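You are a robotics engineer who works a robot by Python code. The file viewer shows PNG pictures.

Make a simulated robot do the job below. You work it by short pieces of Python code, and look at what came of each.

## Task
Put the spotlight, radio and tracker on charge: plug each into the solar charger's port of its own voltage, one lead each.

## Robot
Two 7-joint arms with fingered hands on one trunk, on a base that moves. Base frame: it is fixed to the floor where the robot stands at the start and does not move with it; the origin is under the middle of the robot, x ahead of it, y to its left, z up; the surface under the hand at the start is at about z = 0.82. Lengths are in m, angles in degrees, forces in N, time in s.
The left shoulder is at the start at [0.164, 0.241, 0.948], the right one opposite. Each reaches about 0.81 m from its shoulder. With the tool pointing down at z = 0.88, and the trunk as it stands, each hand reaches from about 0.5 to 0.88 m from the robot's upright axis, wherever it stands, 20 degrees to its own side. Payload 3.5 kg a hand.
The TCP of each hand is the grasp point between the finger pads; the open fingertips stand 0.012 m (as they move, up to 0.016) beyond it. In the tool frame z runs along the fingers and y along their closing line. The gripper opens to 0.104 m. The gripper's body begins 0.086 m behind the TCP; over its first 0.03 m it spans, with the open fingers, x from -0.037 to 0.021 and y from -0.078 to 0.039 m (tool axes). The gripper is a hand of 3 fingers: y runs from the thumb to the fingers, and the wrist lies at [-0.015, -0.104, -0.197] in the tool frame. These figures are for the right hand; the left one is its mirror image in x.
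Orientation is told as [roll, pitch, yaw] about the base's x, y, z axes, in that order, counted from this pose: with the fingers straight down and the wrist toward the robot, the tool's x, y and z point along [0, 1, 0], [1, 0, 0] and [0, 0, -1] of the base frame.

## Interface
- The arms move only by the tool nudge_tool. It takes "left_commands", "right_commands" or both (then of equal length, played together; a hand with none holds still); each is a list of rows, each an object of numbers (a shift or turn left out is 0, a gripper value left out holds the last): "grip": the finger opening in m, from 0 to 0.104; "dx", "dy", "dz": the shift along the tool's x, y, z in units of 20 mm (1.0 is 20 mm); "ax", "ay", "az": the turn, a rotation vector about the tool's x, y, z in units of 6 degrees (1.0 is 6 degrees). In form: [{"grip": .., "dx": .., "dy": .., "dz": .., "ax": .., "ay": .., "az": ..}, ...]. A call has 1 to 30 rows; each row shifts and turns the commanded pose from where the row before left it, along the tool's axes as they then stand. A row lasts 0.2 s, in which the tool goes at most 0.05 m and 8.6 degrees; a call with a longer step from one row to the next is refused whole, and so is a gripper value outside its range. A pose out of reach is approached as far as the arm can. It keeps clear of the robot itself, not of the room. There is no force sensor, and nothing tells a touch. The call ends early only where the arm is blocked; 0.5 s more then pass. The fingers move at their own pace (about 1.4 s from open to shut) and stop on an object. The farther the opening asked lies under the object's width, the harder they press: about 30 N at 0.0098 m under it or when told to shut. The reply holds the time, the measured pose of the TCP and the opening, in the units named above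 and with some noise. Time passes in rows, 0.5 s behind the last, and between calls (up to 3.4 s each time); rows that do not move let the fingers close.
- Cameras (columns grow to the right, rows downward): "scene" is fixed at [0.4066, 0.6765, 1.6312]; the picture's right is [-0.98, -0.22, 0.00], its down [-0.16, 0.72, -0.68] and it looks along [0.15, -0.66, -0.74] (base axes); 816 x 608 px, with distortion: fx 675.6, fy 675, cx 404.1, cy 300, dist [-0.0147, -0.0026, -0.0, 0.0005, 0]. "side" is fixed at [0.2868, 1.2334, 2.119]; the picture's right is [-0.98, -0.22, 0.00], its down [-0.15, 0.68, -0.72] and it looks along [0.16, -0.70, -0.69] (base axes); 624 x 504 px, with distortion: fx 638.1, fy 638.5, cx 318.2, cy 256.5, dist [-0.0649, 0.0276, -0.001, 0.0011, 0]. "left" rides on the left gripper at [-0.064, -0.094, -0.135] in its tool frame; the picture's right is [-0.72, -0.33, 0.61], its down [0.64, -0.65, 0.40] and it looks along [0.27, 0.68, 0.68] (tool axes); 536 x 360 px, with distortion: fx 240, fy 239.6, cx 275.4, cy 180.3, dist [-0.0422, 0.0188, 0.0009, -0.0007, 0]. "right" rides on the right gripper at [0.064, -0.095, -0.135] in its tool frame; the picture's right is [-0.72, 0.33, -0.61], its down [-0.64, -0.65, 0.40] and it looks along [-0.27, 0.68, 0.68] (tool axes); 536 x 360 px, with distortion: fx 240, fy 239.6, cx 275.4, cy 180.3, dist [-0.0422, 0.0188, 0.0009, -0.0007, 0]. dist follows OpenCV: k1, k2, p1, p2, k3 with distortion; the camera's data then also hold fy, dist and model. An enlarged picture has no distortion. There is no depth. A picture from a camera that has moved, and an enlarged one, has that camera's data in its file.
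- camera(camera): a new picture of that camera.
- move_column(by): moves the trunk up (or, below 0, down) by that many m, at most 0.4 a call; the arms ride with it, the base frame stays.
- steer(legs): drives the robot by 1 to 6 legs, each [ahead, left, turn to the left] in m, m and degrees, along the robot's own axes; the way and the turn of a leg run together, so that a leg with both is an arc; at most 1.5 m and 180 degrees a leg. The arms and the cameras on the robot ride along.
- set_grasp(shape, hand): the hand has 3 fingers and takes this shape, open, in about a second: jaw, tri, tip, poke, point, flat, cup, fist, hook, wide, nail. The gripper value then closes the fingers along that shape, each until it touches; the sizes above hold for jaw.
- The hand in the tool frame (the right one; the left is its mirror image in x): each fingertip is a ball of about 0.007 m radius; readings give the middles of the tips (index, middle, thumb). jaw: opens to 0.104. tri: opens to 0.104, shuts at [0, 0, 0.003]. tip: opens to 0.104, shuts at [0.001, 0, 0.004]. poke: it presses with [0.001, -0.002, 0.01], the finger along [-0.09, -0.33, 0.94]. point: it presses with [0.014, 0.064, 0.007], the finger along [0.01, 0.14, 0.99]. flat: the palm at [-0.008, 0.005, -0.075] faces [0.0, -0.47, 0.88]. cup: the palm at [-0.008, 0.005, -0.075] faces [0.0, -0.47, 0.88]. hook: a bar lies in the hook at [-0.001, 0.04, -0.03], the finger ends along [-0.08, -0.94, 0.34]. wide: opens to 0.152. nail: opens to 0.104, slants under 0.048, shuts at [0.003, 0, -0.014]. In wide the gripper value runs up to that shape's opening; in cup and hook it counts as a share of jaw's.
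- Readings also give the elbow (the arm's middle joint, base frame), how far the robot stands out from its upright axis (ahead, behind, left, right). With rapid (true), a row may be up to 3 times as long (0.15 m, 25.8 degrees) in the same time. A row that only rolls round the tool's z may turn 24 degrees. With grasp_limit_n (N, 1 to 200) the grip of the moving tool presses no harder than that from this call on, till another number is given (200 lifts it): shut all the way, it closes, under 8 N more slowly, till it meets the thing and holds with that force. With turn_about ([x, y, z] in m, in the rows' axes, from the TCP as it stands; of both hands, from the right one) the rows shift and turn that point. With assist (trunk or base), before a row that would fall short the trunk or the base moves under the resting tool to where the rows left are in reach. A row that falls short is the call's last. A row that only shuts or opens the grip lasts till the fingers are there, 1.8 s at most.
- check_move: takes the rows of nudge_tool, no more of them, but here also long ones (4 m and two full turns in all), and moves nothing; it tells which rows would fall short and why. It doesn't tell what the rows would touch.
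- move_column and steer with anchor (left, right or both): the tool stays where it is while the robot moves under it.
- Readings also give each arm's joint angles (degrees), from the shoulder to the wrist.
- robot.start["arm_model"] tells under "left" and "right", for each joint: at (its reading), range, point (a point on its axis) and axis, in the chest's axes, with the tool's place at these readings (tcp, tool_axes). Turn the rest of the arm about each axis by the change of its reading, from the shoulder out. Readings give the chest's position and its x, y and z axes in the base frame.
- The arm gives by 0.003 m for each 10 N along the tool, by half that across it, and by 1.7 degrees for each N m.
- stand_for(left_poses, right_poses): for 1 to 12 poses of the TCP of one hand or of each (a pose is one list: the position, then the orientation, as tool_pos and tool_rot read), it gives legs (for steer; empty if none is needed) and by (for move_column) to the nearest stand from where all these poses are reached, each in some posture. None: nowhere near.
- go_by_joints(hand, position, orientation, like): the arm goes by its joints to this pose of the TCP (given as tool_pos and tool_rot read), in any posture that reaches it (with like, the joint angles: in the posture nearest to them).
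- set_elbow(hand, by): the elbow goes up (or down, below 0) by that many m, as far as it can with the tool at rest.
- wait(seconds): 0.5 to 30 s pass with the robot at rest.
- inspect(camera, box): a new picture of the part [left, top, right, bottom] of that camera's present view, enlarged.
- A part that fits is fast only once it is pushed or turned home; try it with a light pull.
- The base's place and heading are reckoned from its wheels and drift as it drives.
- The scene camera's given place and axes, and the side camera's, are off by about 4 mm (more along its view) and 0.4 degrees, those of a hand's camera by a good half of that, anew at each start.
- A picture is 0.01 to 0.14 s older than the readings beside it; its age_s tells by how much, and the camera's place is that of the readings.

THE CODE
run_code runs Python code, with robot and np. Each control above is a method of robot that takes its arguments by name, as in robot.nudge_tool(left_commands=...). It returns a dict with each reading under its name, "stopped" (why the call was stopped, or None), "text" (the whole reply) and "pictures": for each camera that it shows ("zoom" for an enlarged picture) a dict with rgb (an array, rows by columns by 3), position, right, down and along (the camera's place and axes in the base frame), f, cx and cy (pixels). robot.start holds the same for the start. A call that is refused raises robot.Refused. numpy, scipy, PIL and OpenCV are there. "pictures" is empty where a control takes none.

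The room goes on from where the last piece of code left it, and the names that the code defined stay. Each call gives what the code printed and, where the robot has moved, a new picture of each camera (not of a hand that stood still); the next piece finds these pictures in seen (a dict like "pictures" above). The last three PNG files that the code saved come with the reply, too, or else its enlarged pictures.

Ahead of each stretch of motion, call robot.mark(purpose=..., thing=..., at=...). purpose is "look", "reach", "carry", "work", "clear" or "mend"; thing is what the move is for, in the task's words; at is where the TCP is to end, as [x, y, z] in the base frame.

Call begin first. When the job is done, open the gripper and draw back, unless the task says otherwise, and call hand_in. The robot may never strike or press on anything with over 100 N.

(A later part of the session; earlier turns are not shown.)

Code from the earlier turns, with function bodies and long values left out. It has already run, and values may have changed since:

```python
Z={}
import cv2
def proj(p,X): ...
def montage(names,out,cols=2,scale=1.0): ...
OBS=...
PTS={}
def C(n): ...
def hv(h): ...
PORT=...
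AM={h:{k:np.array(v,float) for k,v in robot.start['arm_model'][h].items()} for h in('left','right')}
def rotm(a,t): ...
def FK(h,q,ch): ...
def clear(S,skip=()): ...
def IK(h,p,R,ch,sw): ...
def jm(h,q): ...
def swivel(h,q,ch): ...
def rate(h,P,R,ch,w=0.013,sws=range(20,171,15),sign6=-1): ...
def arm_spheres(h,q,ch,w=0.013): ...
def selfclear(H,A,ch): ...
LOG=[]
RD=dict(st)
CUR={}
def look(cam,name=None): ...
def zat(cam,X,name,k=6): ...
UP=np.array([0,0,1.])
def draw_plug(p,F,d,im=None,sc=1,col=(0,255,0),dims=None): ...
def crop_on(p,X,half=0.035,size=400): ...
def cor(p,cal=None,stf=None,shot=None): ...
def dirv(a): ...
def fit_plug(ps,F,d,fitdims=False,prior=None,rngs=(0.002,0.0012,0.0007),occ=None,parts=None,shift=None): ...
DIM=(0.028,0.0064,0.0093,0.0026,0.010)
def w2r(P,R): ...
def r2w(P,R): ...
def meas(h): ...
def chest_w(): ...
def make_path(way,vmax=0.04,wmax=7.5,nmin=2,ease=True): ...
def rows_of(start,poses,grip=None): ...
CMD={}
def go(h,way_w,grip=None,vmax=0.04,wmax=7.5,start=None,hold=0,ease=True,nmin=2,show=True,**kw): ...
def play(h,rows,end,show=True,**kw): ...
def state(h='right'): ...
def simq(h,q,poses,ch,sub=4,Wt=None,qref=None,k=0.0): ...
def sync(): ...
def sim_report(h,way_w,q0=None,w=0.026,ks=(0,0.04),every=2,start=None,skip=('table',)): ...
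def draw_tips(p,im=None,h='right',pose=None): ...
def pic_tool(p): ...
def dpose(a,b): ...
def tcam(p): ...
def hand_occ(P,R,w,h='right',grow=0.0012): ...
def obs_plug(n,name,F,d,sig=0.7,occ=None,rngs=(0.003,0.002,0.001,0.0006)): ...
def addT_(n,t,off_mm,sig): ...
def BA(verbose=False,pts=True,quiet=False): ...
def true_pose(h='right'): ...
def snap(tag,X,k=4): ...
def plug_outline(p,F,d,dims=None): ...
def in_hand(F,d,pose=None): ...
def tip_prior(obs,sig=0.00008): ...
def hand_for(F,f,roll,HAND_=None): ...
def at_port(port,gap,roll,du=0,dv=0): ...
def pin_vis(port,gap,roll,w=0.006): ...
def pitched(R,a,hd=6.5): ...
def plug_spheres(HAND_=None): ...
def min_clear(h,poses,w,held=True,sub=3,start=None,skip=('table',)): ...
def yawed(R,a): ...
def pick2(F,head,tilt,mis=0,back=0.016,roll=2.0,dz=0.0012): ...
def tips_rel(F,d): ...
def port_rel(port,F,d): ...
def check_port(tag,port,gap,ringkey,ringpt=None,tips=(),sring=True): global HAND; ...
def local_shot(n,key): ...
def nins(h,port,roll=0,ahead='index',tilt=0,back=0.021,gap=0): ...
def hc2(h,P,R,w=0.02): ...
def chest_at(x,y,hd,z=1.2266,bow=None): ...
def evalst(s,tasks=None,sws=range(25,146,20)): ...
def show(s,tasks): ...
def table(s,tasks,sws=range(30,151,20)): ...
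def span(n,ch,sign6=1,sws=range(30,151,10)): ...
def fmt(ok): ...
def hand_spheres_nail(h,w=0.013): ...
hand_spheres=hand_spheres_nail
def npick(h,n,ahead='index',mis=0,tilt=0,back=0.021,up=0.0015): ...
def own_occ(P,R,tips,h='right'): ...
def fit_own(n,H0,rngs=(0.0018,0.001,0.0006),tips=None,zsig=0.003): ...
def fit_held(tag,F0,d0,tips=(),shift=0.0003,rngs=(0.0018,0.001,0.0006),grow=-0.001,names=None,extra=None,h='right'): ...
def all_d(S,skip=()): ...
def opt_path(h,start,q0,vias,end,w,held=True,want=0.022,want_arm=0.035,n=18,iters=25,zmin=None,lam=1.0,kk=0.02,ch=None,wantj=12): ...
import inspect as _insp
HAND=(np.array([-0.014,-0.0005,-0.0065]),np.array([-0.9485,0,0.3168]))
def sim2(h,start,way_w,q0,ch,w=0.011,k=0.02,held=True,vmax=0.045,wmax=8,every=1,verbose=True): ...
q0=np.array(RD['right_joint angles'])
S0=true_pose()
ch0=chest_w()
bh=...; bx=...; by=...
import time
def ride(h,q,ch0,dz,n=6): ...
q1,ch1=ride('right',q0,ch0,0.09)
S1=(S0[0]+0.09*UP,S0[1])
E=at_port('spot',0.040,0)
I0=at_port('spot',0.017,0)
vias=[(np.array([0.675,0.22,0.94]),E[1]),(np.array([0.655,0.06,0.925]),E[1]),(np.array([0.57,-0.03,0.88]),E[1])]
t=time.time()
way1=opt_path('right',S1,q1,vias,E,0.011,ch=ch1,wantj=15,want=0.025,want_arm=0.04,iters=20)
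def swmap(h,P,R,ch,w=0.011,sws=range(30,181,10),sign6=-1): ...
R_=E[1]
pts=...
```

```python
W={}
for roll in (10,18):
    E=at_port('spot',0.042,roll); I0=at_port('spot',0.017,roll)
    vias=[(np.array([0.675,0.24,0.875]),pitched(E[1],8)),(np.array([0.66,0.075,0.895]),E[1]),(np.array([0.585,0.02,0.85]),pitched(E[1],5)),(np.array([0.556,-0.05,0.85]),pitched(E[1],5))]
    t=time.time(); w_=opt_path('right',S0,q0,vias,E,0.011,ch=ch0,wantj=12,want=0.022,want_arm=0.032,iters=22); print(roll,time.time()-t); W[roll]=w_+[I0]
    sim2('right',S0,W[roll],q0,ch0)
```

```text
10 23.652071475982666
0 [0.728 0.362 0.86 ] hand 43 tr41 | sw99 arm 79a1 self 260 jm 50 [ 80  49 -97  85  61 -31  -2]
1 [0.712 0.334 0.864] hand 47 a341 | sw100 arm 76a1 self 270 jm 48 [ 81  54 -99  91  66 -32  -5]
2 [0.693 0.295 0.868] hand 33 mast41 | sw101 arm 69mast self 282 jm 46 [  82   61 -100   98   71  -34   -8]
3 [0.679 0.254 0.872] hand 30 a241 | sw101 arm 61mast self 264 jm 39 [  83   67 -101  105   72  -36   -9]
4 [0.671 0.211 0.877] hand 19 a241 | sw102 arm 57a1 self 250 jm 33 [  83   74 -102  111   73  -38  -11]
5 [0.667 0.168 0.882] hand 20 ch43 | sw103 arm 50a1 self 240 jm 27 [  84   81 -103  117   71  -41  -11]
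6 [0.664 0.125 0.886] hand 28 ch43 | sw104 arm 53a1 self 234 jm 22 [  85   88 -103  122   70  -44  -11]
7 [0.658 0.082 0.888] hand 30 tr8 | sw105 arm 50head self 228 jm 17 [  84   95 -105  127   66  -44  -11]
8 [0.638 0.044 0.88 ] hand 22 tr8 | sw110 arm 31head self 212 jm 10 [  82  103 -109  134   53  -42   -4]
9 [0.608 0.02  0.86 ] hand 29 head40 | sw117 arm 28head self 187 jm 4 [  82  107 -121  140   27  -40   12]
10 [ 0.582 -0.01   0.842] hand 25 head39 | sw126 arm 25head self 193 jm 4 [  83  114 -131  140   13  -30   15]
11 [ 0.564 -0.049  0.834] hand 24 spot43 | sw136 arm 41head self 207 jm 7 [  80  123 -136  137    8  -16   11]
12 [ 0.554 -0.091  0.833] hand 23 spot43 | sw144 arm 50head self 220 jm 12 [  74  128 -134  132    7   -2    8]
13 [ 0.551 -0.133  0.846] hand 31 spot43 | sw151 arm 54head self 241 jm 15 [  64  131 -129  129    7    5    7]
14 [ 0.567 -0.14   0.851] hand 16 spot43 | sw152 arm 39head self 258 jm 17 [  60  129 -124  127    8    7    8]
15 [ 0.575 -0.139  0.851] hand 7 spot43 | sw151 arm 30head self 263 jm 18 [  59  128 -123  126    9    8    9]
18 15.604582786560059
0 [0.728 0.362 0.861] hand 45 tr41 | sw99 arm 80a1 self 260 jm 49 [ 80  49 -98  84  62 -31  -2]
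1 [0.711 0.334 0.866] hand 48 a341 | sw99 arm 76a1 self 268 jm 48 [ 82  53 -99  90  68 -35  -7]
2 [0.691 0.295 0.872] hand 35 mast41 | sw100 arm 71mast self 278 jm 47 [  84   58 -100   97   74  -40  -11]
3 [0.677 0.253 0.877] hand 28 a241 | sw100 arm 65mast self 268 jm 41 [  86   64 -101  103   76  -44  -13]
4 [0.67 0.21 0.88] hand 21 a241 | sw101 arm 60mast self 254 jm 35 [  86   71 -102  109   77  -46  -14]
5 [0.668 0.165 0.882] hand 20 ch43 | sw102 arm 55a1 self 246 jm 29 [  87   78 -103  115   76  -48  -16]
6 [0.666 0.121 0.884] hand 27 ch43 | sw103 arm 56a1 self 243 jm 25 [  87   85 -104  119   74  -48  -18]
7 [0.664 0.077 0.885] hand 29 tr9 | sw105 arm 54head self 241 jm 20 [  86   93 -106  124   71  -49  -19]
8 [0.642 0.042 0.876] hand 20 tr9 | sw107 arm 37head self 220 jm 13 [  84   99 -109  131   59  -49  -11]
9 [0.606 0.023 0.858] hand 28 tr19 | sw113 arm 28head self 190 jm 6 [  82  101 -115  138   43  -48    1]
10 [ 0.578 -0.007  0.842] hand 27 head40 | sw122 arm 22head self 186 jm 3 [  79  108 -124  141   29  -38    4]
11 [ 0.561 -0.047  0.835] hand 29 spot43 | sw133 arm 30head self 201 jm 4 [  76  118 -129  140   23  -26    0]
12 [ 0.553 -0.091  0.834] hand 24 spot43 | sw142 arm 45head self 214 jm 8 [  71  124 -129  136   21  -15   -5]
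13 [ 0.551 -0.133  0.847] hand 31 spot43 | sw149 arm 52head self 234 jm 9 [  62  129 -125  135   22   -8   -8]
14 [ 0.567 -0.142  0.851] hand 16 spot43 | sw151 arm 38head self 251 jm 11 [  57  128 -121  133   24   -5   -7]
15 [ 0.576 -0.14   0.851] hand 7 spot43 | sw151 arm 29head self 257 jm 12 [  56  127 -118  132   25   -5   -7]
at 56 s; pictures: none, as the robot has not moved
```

```python
st_=w2r(*true_pose()); poses=make_path([st_]+[w2r(*w) for w in W[10]],0.045,8); rows=rows_of(st_,poses)
r=robot.check_move(right_commands=rows); print(r['text'])
print(dpose(st_,CMD['right']))
print(max(np.linalg.norm([r_['dx'],r_['dy'],r_['dz']]) for r_ in rows)*0.02, max(np.linalg.norm([r_['ax'],r_['ay'],r_['az']]) for r_ in rows)*6)
```

```text
every row is in reach
right fingertips at the last pose, as now bent (base frame): [[0.566, -0.135, 0.861], [0.565, -0.143, 0.905], [0.569, -0.16, 0.867]]
[ 0.46 -0.65  0.22  0.22 -0.08 -0.29]
0.043693542723381905 4.878681827994115
at 56 s; pictures: scene, side
```

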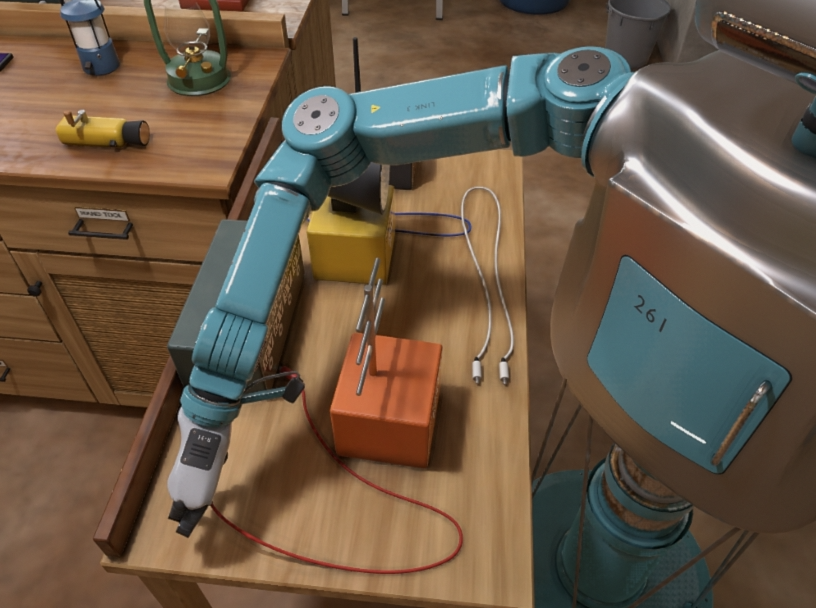

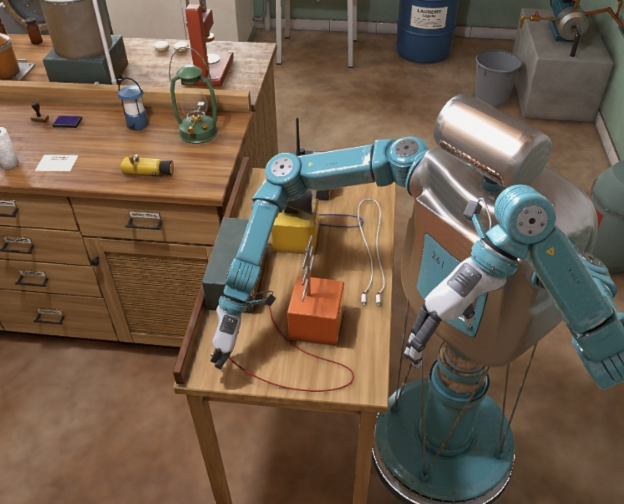

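```python
robot.mark(purpose="carry",thing="red lead's plug to the spotlight's port",at=[float(v) for v in poses[-1][0]])
play('right',rows,poses[-1])
Xc=PORT['spot'][0]-0.025*hv(6.5); snap('S1',Xc,4); state()
H_,im=fit_own('rS1',HAND)
```

```text
rows 16 t 59.2 stopped None | err mm [ 3.2  0.8 -0.7] deg [-0.17 -0.34  0.33] | w 0.0082 tips [[0.0026, 0.0101, -0.0141], [-0.0102, -0.0033, -0.0544], [0.0036, -0.0123, -0.015]]
q [60.4, 127.9, -123.1, 126.0, 2.1, 7.3, 15.3] swivel 150 chest [0.1582, 0.1193, 1.2262] base [0.1274, 0.0889, 48.1]
clear hand (0.0148, 'spot', 15) arm (0.0281, 'head', 6)
F [-0.0144 -0.0016 -0.0051] sd [0.23 0.29 0.36] head -176.8 pitch 16.9 sd [0.4 0.4] n [48]  
own: F [-14.4  -1.6  -5.1] d [-0.9555 -0.0528  0.2903] tilt 16.9 mis 3.0 along -19.5 off [-1.1 -0.5 -3.8]
at 59 s; pictures: scene, right, side, 266_zoom.png, 267_zoom.png, 268_zoom.png
```

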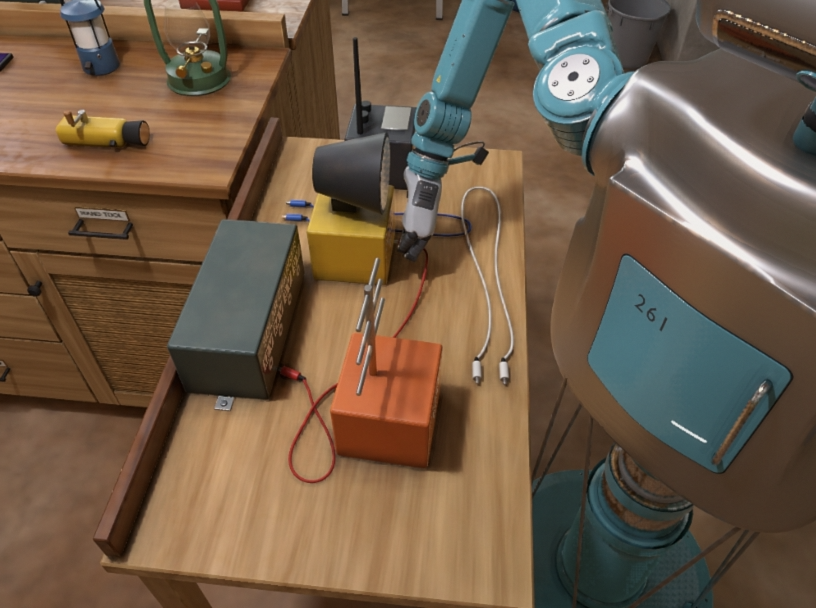

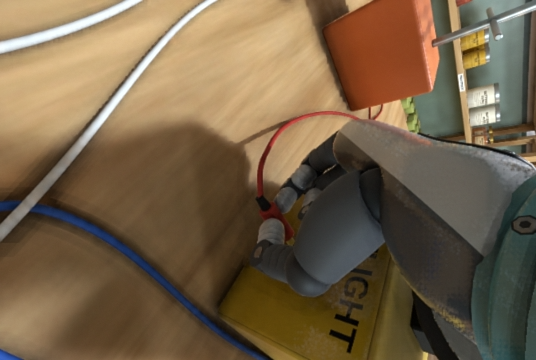

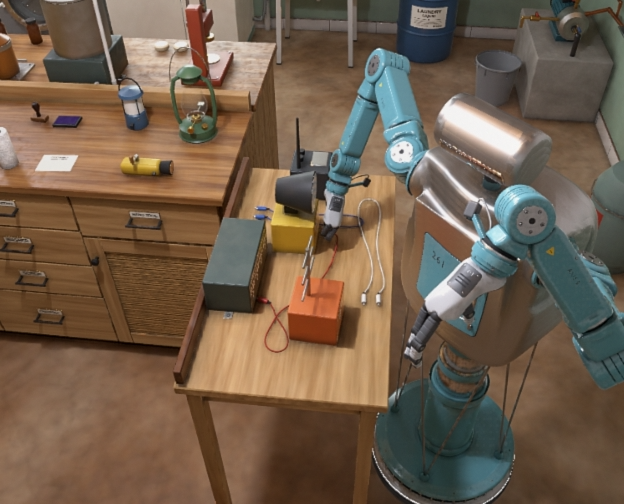

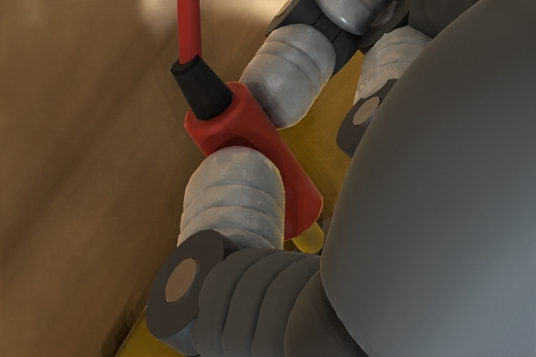

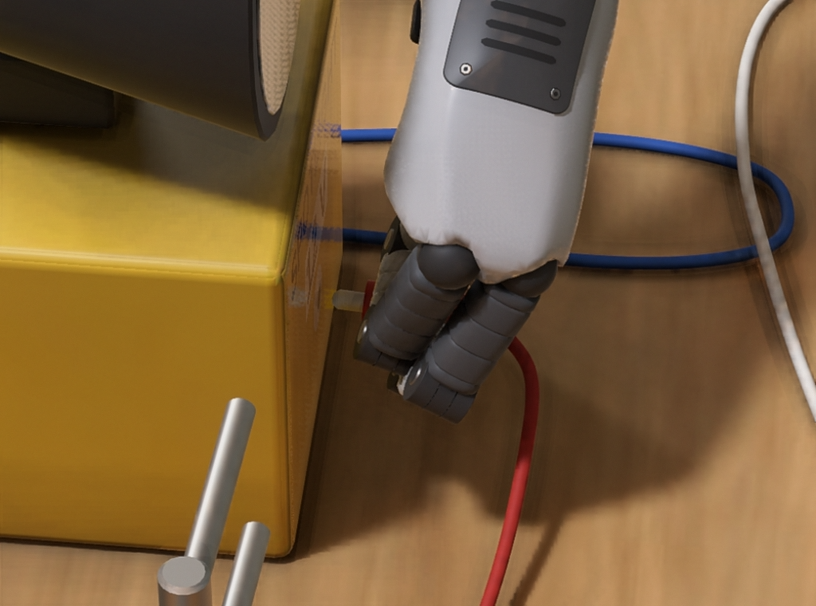

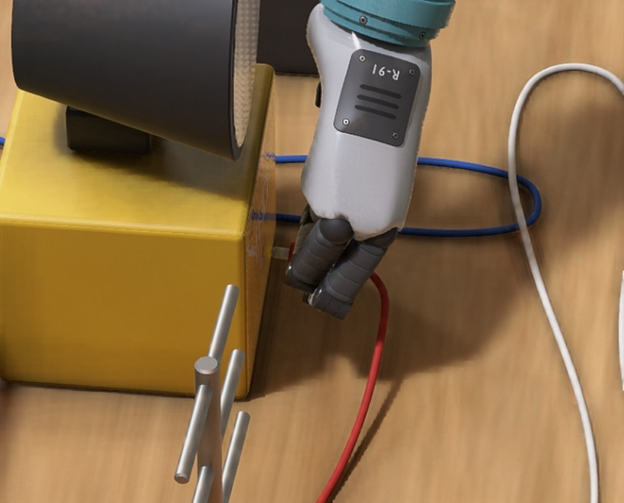

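```python
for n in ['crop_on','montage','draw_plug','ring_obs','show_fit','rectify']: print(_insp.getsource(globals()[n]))
print(OBS['spport'],PTS['spport'],PORT['spot'])
Xp=PORT['spot'][0]-0.008*hv(6.5)
zat('right',Xp,'rS1b',6); zat('scene',Xp,'sS1b',6); zat('side',Xp,'dS1b',6)
P,R=true_pose(); print(dpose(w2r(P,R),CMD['right']))
HAND=H_
F,d,H2=fit_held('S1',P+R@HAND[0],R@HAND[1],names=['rS1b','sS1b','dS1b']); port_rel('spot',F,d)
```

```text
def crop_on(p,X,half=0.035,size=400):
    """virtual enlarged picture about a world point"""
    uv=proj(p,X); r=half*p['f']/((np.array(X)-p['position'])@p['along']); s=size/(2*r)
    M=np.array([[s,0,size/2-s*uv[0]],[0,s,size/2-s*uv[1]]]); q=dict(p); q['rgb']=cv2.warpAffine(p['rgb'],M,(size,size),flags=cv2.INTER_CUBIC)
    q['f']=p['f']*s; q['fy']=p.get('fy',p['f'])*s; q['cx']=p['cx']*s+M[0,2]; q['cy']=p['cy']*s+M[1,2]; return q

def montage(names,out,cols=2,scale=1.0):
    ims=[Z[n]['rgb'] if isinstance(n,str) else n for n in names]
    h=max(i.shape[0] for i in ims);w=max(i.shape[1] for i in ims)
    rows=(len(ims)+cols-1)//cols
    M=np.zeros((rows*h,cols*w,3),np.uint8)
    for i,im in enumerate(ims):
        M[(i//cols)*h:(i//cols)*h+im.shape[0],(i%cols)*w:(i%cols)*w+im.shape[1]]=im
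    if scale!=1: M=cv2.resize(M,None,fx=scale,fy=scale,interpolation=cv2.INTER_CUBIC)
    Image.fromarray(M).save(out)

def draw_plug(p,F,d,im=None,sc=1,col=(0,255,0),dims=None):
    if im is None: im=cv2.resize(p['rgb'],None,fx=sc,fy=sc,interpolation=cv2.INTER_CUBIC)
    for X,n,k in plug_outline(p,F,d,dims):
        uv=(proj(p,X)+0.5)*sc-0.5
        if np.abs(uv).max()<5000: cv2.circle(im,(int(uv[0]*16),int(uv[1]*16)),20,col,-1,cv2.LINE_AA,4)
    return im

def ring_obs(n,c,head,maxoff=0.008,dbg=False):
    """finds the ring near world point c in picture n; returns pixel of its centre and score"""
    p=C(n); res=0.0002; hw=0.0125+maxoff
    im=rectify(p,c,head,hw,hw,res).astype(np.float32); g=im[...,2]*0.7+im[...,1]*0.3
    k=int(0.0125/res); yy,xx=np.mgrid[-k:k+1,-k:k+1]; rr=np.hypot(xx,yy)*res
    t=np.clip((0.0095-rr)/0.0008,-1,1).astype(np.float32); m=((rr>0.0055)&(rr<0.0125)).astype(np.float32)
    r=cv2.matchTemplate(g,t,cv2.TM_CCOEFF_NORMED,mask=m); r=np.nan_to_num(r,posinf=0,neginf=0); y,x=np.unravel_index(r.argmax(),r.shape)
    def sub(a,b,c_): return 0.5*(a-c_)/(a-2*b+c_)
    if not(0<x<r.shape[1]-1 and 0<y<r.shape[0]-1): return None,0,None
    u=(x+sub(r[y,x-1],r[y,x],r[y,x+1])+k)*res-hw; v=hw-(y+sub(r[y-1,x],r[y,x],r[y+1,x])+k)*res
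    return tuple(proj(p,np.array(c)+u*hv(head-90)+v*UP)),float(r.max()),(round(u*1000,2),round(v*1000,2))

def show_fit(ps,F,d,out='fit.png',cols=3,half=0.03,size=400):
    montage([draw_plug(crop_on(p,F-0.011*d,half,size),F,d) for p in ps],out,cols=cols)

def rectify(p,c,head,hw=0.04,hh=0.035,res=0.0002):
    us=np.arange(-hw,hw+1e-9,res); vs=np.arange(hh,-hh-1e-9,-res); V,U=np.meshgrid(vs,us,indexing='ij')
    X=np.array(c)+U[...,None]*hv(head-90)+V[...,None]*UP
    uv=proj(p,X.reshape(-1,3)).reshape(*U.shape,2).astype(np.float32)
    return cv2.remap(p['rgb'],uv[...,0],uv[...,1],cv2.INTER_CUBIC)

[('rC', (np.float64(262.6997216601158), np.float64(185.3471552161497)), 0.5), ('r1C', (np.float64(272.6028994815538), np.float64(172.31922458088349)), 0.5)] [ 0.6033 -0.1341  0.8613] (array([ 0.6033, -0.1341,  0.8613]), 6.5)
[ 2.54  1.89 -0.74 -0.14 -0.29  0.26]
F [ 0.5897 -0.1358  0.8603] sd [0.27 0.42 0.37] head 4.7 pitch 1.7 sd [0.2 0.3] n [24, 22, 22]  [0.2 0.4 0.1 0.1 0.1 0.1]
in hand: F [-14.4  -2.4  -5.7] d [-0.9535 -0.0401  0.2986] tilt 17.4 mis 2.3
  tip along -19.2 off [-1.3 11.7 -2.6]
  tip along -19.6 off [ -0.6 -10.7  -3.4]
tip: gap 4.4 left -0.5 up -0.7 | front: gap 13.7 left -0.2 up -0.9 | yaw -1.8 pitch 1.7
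at 59 s; pictures: fit.png
```

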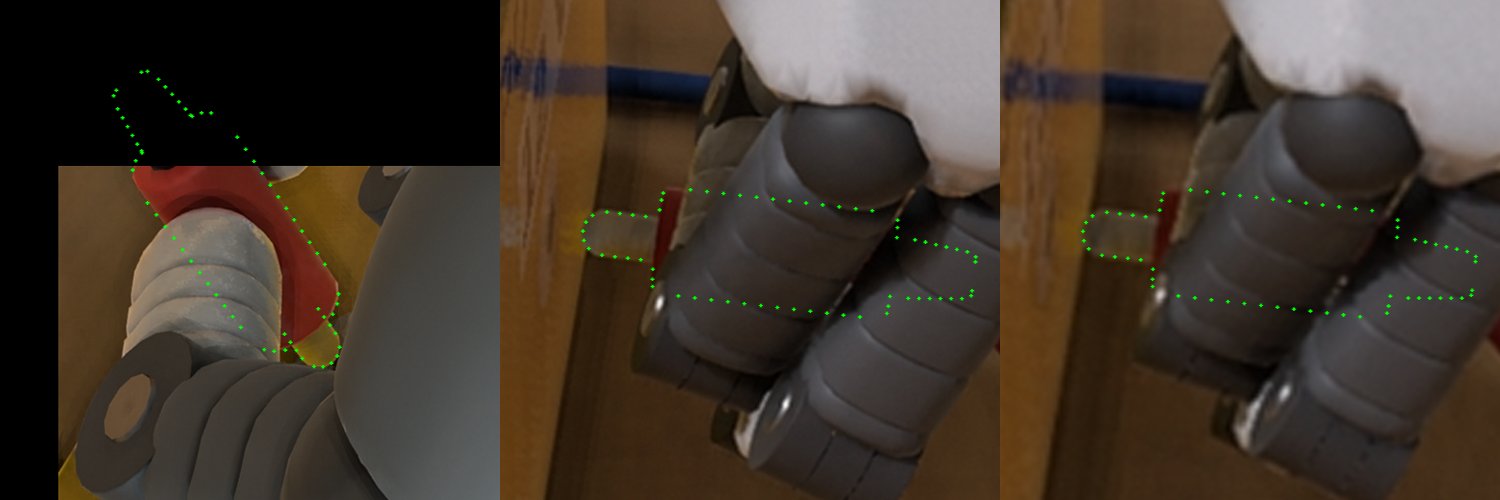

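```python
def ring_pts(c,hd,r,n=36): return [c+r*(np.cos(a)*hv(hd+90)+np.sin(a)*UP) for a in np.arange(n)*2*np.pi/n]
def enh(im,lo=1,hi=99.5):
    im=im.astype(np.float32); a,b=np.percentile(im,lo,axis=(0,1)),np.percentile(im,hi,axis=(0,1)); return (np.clip((im-a)/(b-a),0,1)**0.8*255).astype(np.uint8)
def ring_view(names,port,half=0.016,size=500,out='a.png',plug=None):
    c,hd=PORT[port]; A=[];B=[]
    for n in names:
        q=crop_on(C(n),c,half,size); im=enh(q['rgb']); A.append(im.copy())
        for r,col in((0.0095,(0,255,0)),(0.0034,(0,255,255))):
            for X in ring_pts(c,hd,r,36 if r>0.005 else 16):
                uv=proj(q,X); cv2.circle(im,(int(uv[0]*16),int(uv[1]*16)),20,col,-1,cv2.LINE_AA,4)
        if plug: draw_plug(q,*plug,im=im,col=(255,0,255))
        B.append(im)
    montage(A+B,out,cols=len(names))
ring_view(['rS1b','sS1b','dS1b'],'spot')
ring_view(['scene0','side0','rC','r1C'],'spot',size=380,out='b.png')
```

```text
at 59 s; pictures: a.png, b.png
```

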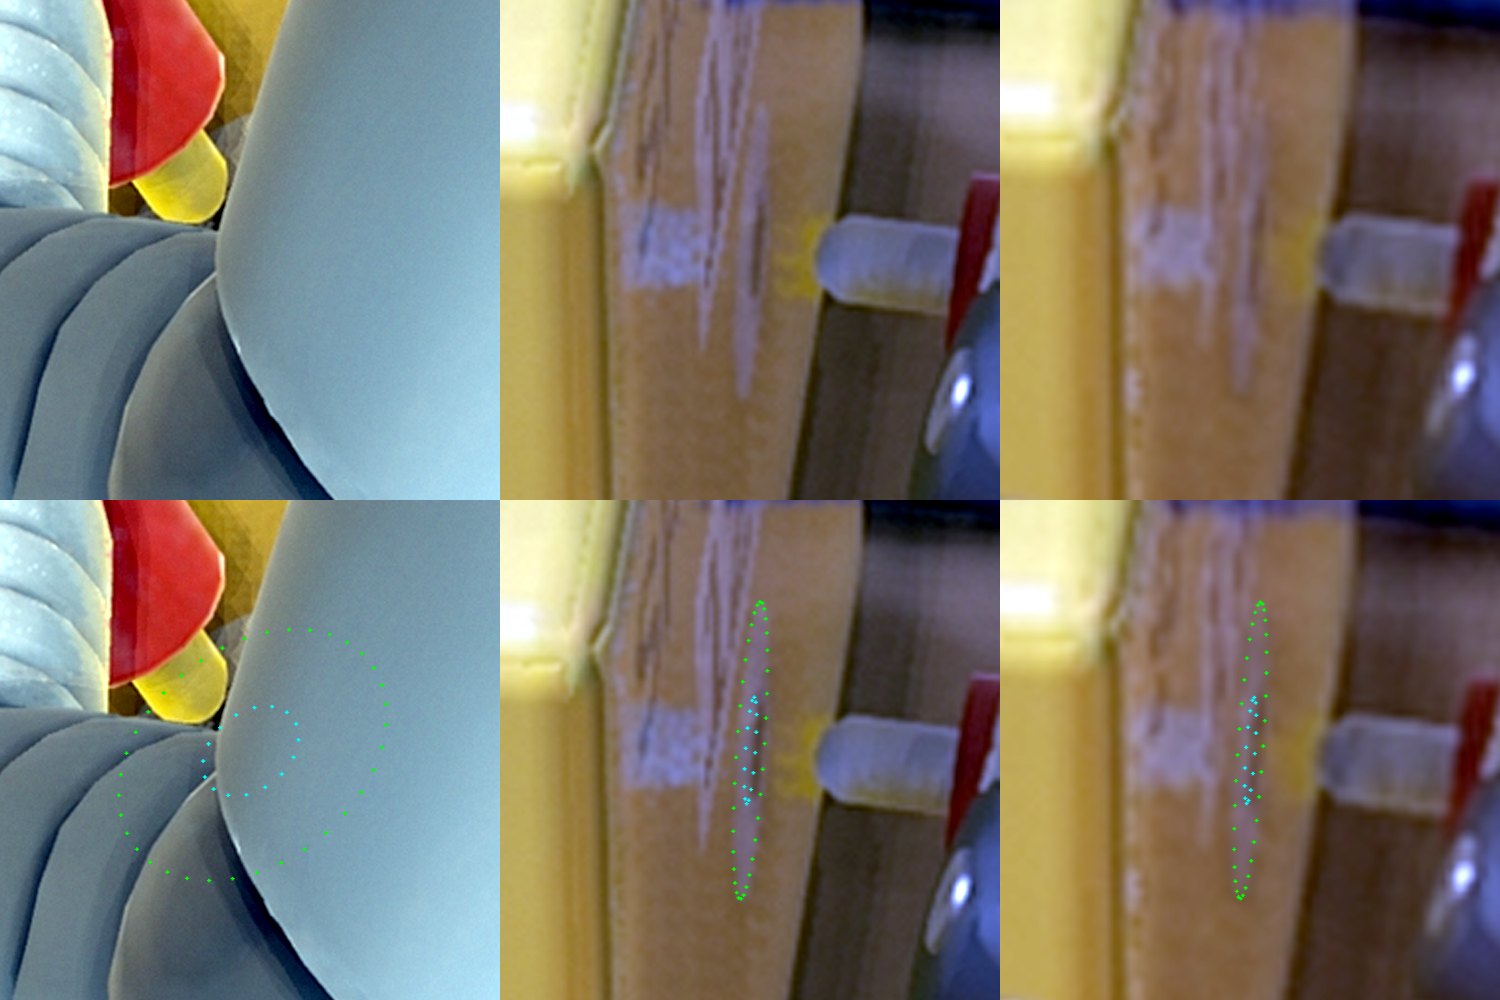

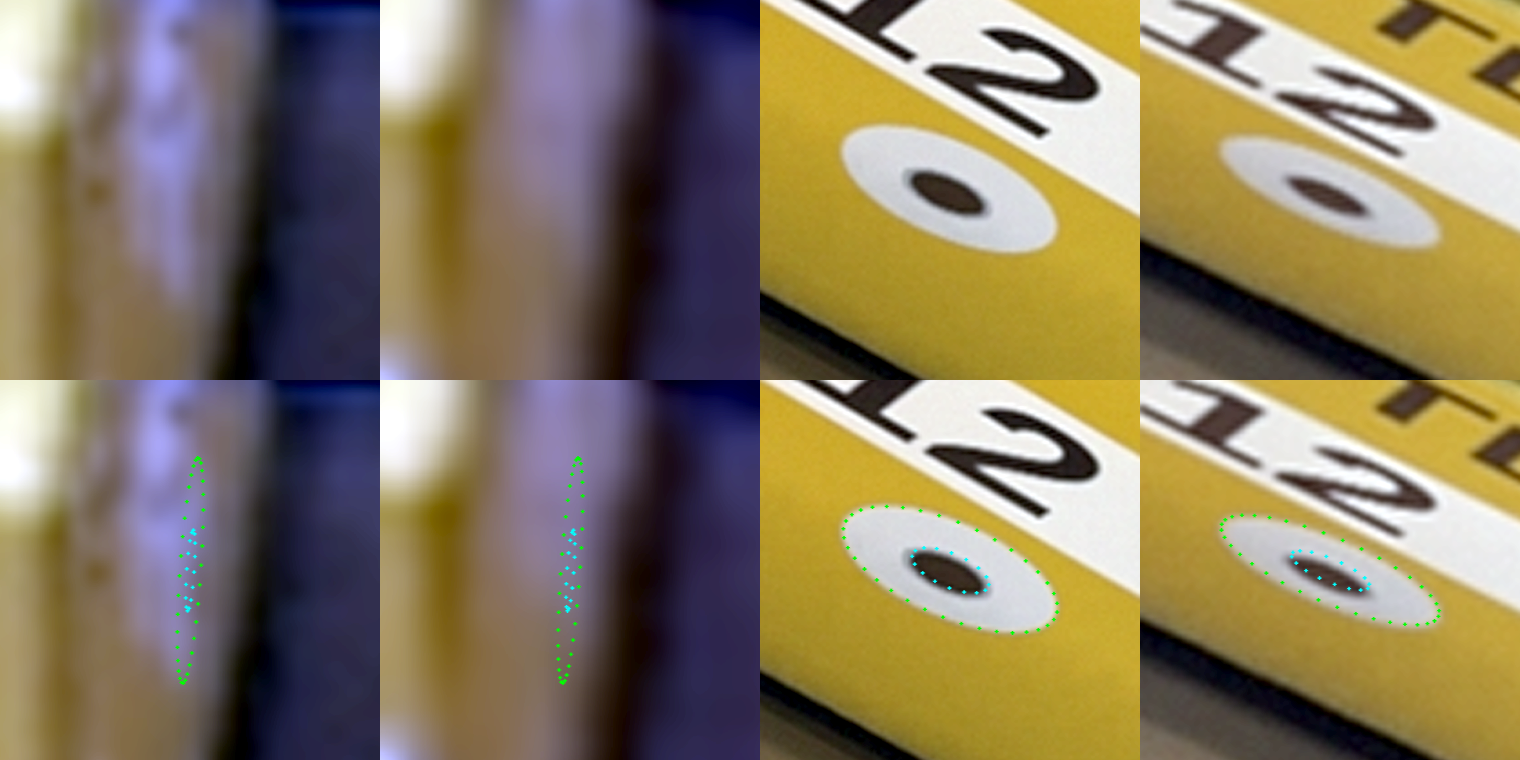

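```python
c,hd=PORT['spot']; q=crop_on(C('rS1b'),c+0.0065*hv(hd+90)*0.6-0.004*UP,0.008,700); im=enh(q['rgb']); im2=im.copy()
for r_,col in((0.0095,(0,255,0)),(0.0034,(0,255,255))):
    for X in ring_pts(c,hd,r_,72):
        uv=proj(q,X); cv2.circle(im2,(int(uv[0]*16),int(uv[1]*16)),25,col,-1,cv2.LINE_AA,4)
draw_plug(q,F,d,im=im2,col=(255,0,255))
u0=proj(q,c); print('per mm: left',proj(q,c+0.001*hv(hd+90))-u0,'up',proj(q,c+0.001*UP)-u0,'in',proj(q,c+0.001*hv(hd))-u0)
montage([im,im2],'a.png')
```

```text
per mm: left [ 18.5454 -37.405 ] up [36.1097  5.7608] in [19.8448 27.1258]
at 59 s; pictures: a.png
```

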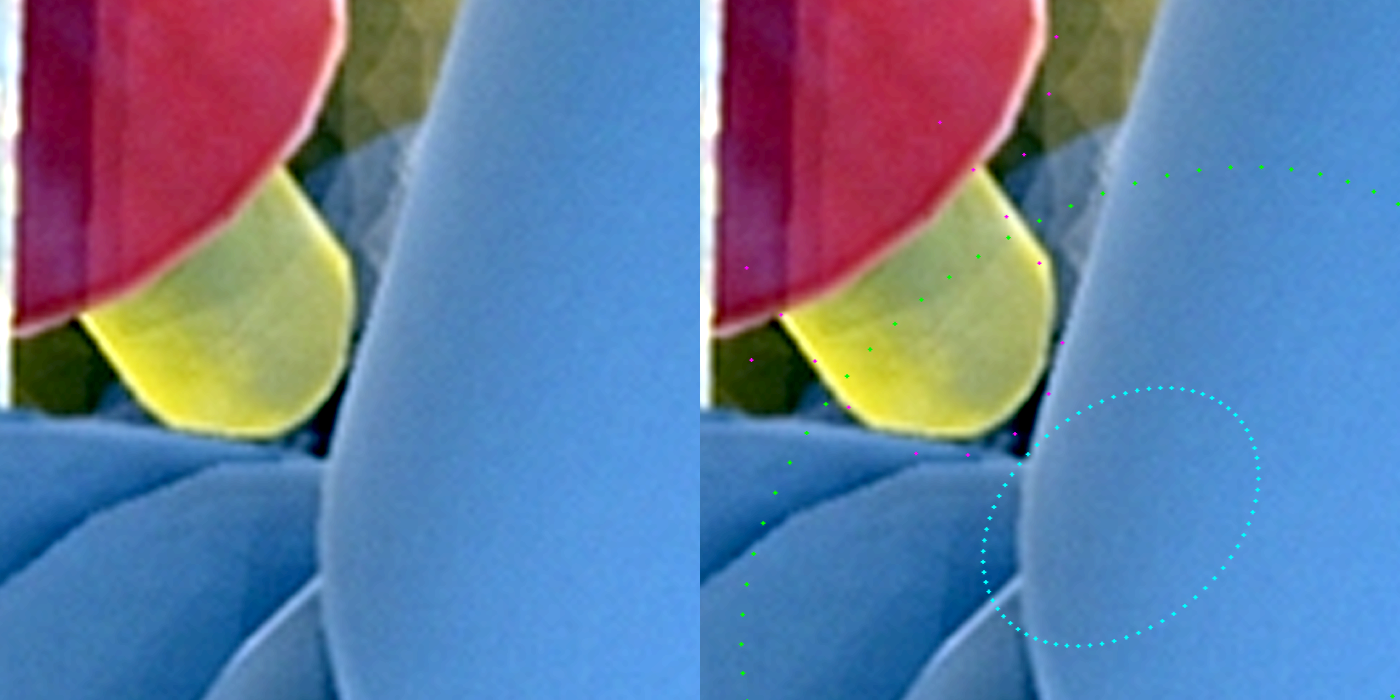

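```python
def slide(h,port,tip,steps,du=0,dv=0,dyaw=0,dpitch=0,ncorr=2,grip=None,hold=0,**kw):
    """relative move along the port's axis (steps: cumulative m); the corrections are done over the first ncorr rows, turning about the pin's tip. dpitch>0: nose up"""
    P,R=true_pose(h); hd=PORT[port][1]; poses=[]
    for i,s in enumerate(steps):
        u=min(1,(i+1)/ncorr); Q=rotm(UP,np.radians(dyaw*u))@rotm(hv(hd+90),-np.radians(dpitch*u))
        poses.append(w2r(tip+Q@(P-tip)+s*hv(hd)+u*(du*hv(hd+90)+dv*UP),Q@R))
    rows=rows_of(w2r(P,R),poses,grip)+[{'dx':0.0}]*hold
    return play(h,rows,poses[-1],**kw)
HAND=H2; tip=F+d*DIM[2]
robot.mark(purpose="work",thing="push the red lead's plug into the spotlight's port",at=[float(v) for v in w2r(P+0.0135*hv(6.5),R)[0]])
slide('right','spot',tip,[0.001,0.003,0.0065,0.010],du=0.0011,dv=0.0010,dyaw=1.8,ncorr=1)
def measure(tag,port,h='right',k=5,gap=0.012):
    global HAND
    Xp=PORT[port][0]-gap*hv(PORT[port][1])
    for c in('scene','side',h): look(c,c+tag)
    zat(h,Xp-0.006*hv(PORT[port][1]),h[0]+tag,4); zat('scene',Xp,'s'+tag,6); zat('side',Xp,'d'+tag,6)
    P,R=true_pose(h); print('pic-cmd',dpose(w2r(P,R),CMD[h]) if h in CMD else None)
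    F,d,H_=fit_held(tag,P+R@HAND[0],R@HAND[1],h=h); port_rel(port,F,d); return F,d,H_
F,d,H2=measure('S2','spot',gap=0.006); state()
ring_view(['rS2','sS2','dS2'],'spot',half=0.02,plug=(F,d))
```

```text
rows 4 t 60.4 stopped None | err mm [-1.5 -2.7  1.2] deg [ 0.06  0.06 -0.15] | w 0.0084 tips [[0.0032, 0.0112, -0.0135], [-0.0089, -0.003, -0.0529], [0.0036, -0.0123, -0.015]]
q [58.5, 126.7, -120.7, 124.7, 2.0, 8.8, 15.7] swivel 150 chest [0.158, 0.1192, 1.2262] base [0.1274, 0.0889, 48.1]
pic-cmd [-2.33 -2.48 -0.05 -0.02  0.01 -0.26]
F [ 0.5984 -0.1351  0.8604] sd [0.28 0.33 0.32] head 7.7 pitch 5.7 sd [0.4 0.4] n [39, 20, 22]  [ 0.2  0.3  0.  -0.   0.3  0.1]
in hand: F [-15.5  -1.   -4.7] d [-0.973  -0.0265  0.2292] tilt 13.3 mis 1.5
  tip along -20.6 off [-1.3 11.7 -4.1]
  tip along -20.7 off [ -1.  -11.8  -5.6]
tip: gap -4.3 left -0.3 up 0.0 | front: gap 4.9 left -0.5 up -0.9 | yaw 1.2 pitch 5.7
clear hand (0.0072, 'spot', 15) arm (0.0189, 'head', 6)
at 61 s; pictures: scene, right, side, fit.png, a.png
```

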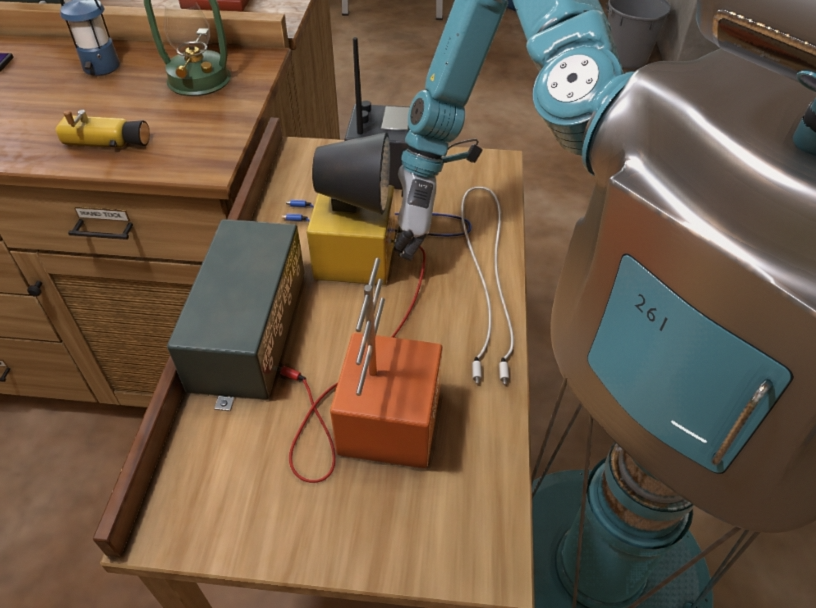

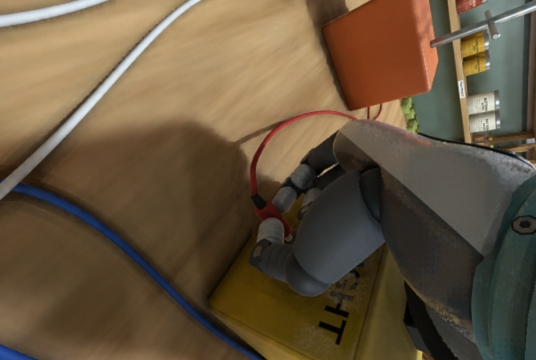

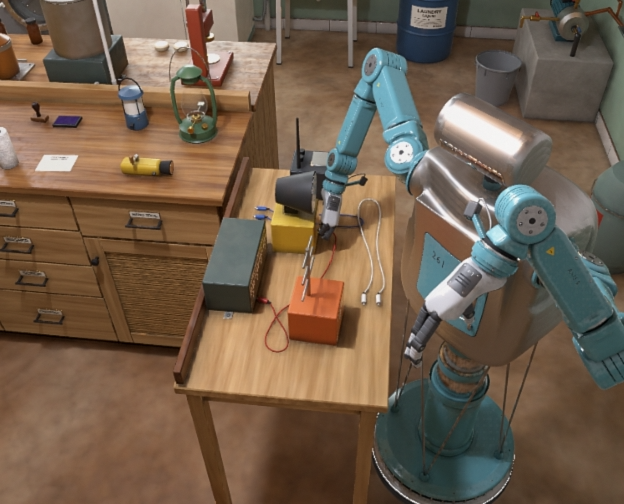

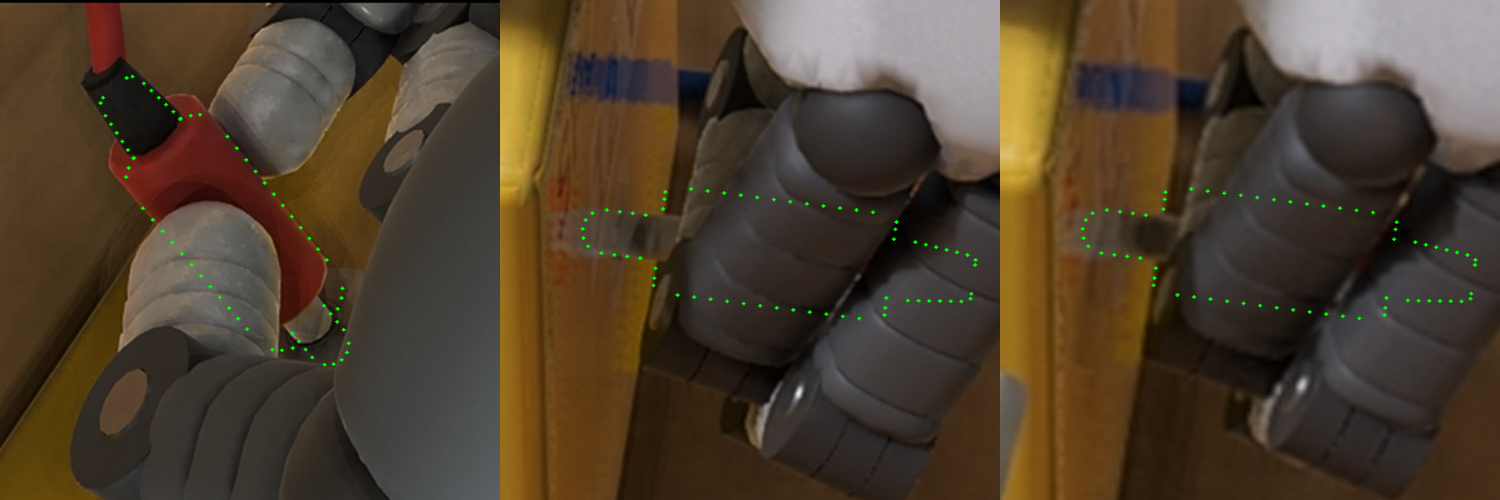

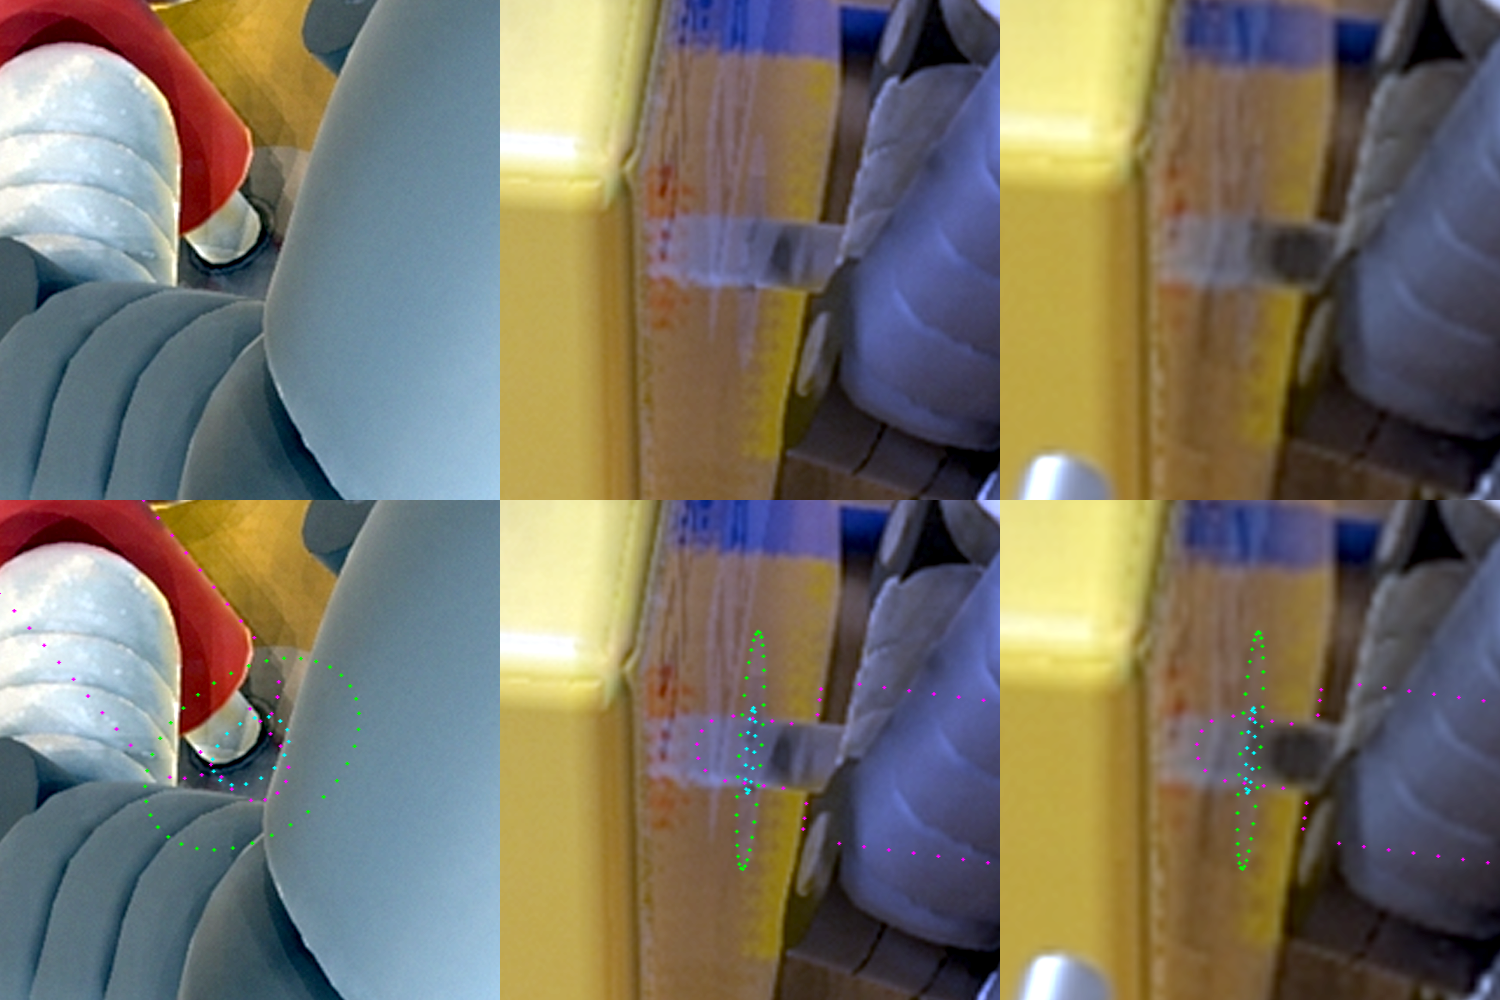

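```python
print(DIM)
Hg=(H2[0]-0.004*H2[1],H2[1])
H_,im=fit_own('rS2',Hg,rngs=(0.0015,0.001,0.0006))
P,R=true_pose(); port_rel('spot',P+R@H_[0],R@H_[1]); print(RD['right_fingertips'])
montage([im,Z['rS2']['rgb']],'a.png')
```

```text
(0.028, 0.0064, 0.0093, 0.0026, 0.01)
F [-0.0117 -0.0002 -0.0049] sd [0.25 0.34 0.4 ] head 179.6 pitch 15.3 sd [0.4 0.5] n [48]  
own: F [-11.7  -0.2  -4.9] d [-0.9645  0.0062  0.264 ] tilt 15.3 mis -0.4 along -17.0 off [-1.3 -0.3 -4.9]
tip: gap -0.6 left 0.5 up -1.5 | front: gap 8.6 left 0.1 up -2.1 | yaw 2.7 pitch 3.3
[[0.0032, 0.0112, -0.0135], [-0.0089, -0.003, -0.0529], [0.0036, -0.0123, -0.015]]
at 61 s; pictures: a.png
```

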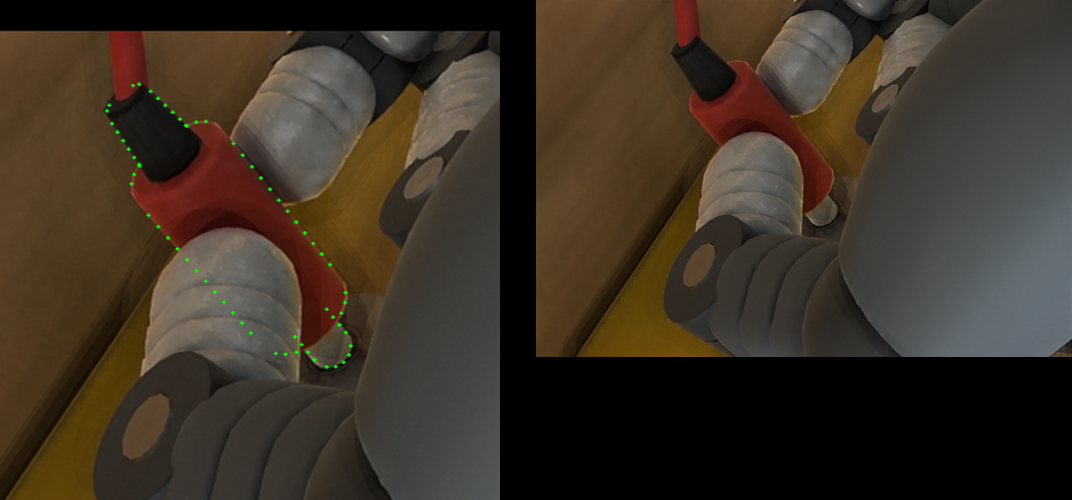

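```python
c,hd=PORT['spot']
zat('right',c-0.002*hv(hd),'rS2c',6)
P,R=true_pose(); F,d=P+R@H_[0],R@H_[1]
tp_=np.array(RD['right_fingertips']); o1=own_occ(P,R,tp_); o2=hand_occ(P,R,0.0085,'right',grow=0); cam=cor(CUR['right'])['position']; occ=lambda o,X: o1(o,X) if np.linalg.norm(o-cam)<0.02 else o2(o,X)
F,d,_,qs=fit_plug([C('rS2'),C('sS2'),C('dS2')],F,d,occ=occ,shift=0.0005,rngs=(0.001,0.0006),parts=[None,('pin',),('pin',)]); port_rel('spot',F,d); H2=in_hand(F,d)
q=crop_on(C('rS2c'),c-0.001*hv(hd),0.011,750); im=enh(q['rgb']); im2=im.copy()
for r_,col in((0.0095,(0,255,0)),(0.0034,(0,255,255))):
    for X in ring_pts(c,hd,r_,48):
        uv=proj(q,X); cv2.circle(im2,(int(uv[0]*16),int(uv[1]*16)),25,col,-1,cv2.LINE_AA,4)
draw_plug(q,F,d,im=im2,col=(255,0,255))
u0=proj(q,c); print('centre',u0,'per mm: left',proj(q,c+0.001*hv(hd+90))-u0,'up',proj(q,c+0.001*UP)-u0,'in',proj(q,c+0.001*hv(hd))-u0)
montage([im,im2],'a.png')
print(FK('right',RD['right_joint angles'],chest_w())[0],P)
```

```text
F [ 0.594  -0.1358  0.8602] sd [0.63 0.46 0.45] head 9.8 pitch 2.2 sd [0.3 0.6] n [47, 7, 7]  [ 0.1  0.1 -0.   0.2 -0.   0.2]
tip: gap 0.1 left -0.2 up -0.8 | front: gap 9.4 left -0.7 up -1.1 | yaw 3.3 pitch 2.2
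in hand: F [-11.2  -1.1  -5.9] d [-0.9595  0.0197  0.281 ] tilt 16.3 mis -1.1
  tip along -15.7 off [-0.7 12.6 -3.2]
  tip along -17.0 off [ -1.5 -10.9  -4.4]
centre [390.0174 396.8849] per mm: left [ 14.8262 -27.0825] up [26.8557  3.6251] in [14.9401 21.7723]
[ 0.5876 -0.1371  0.8517] [ 0.5855 -0.1376  0.851 ]
at 61 s; pictures: a.png
```

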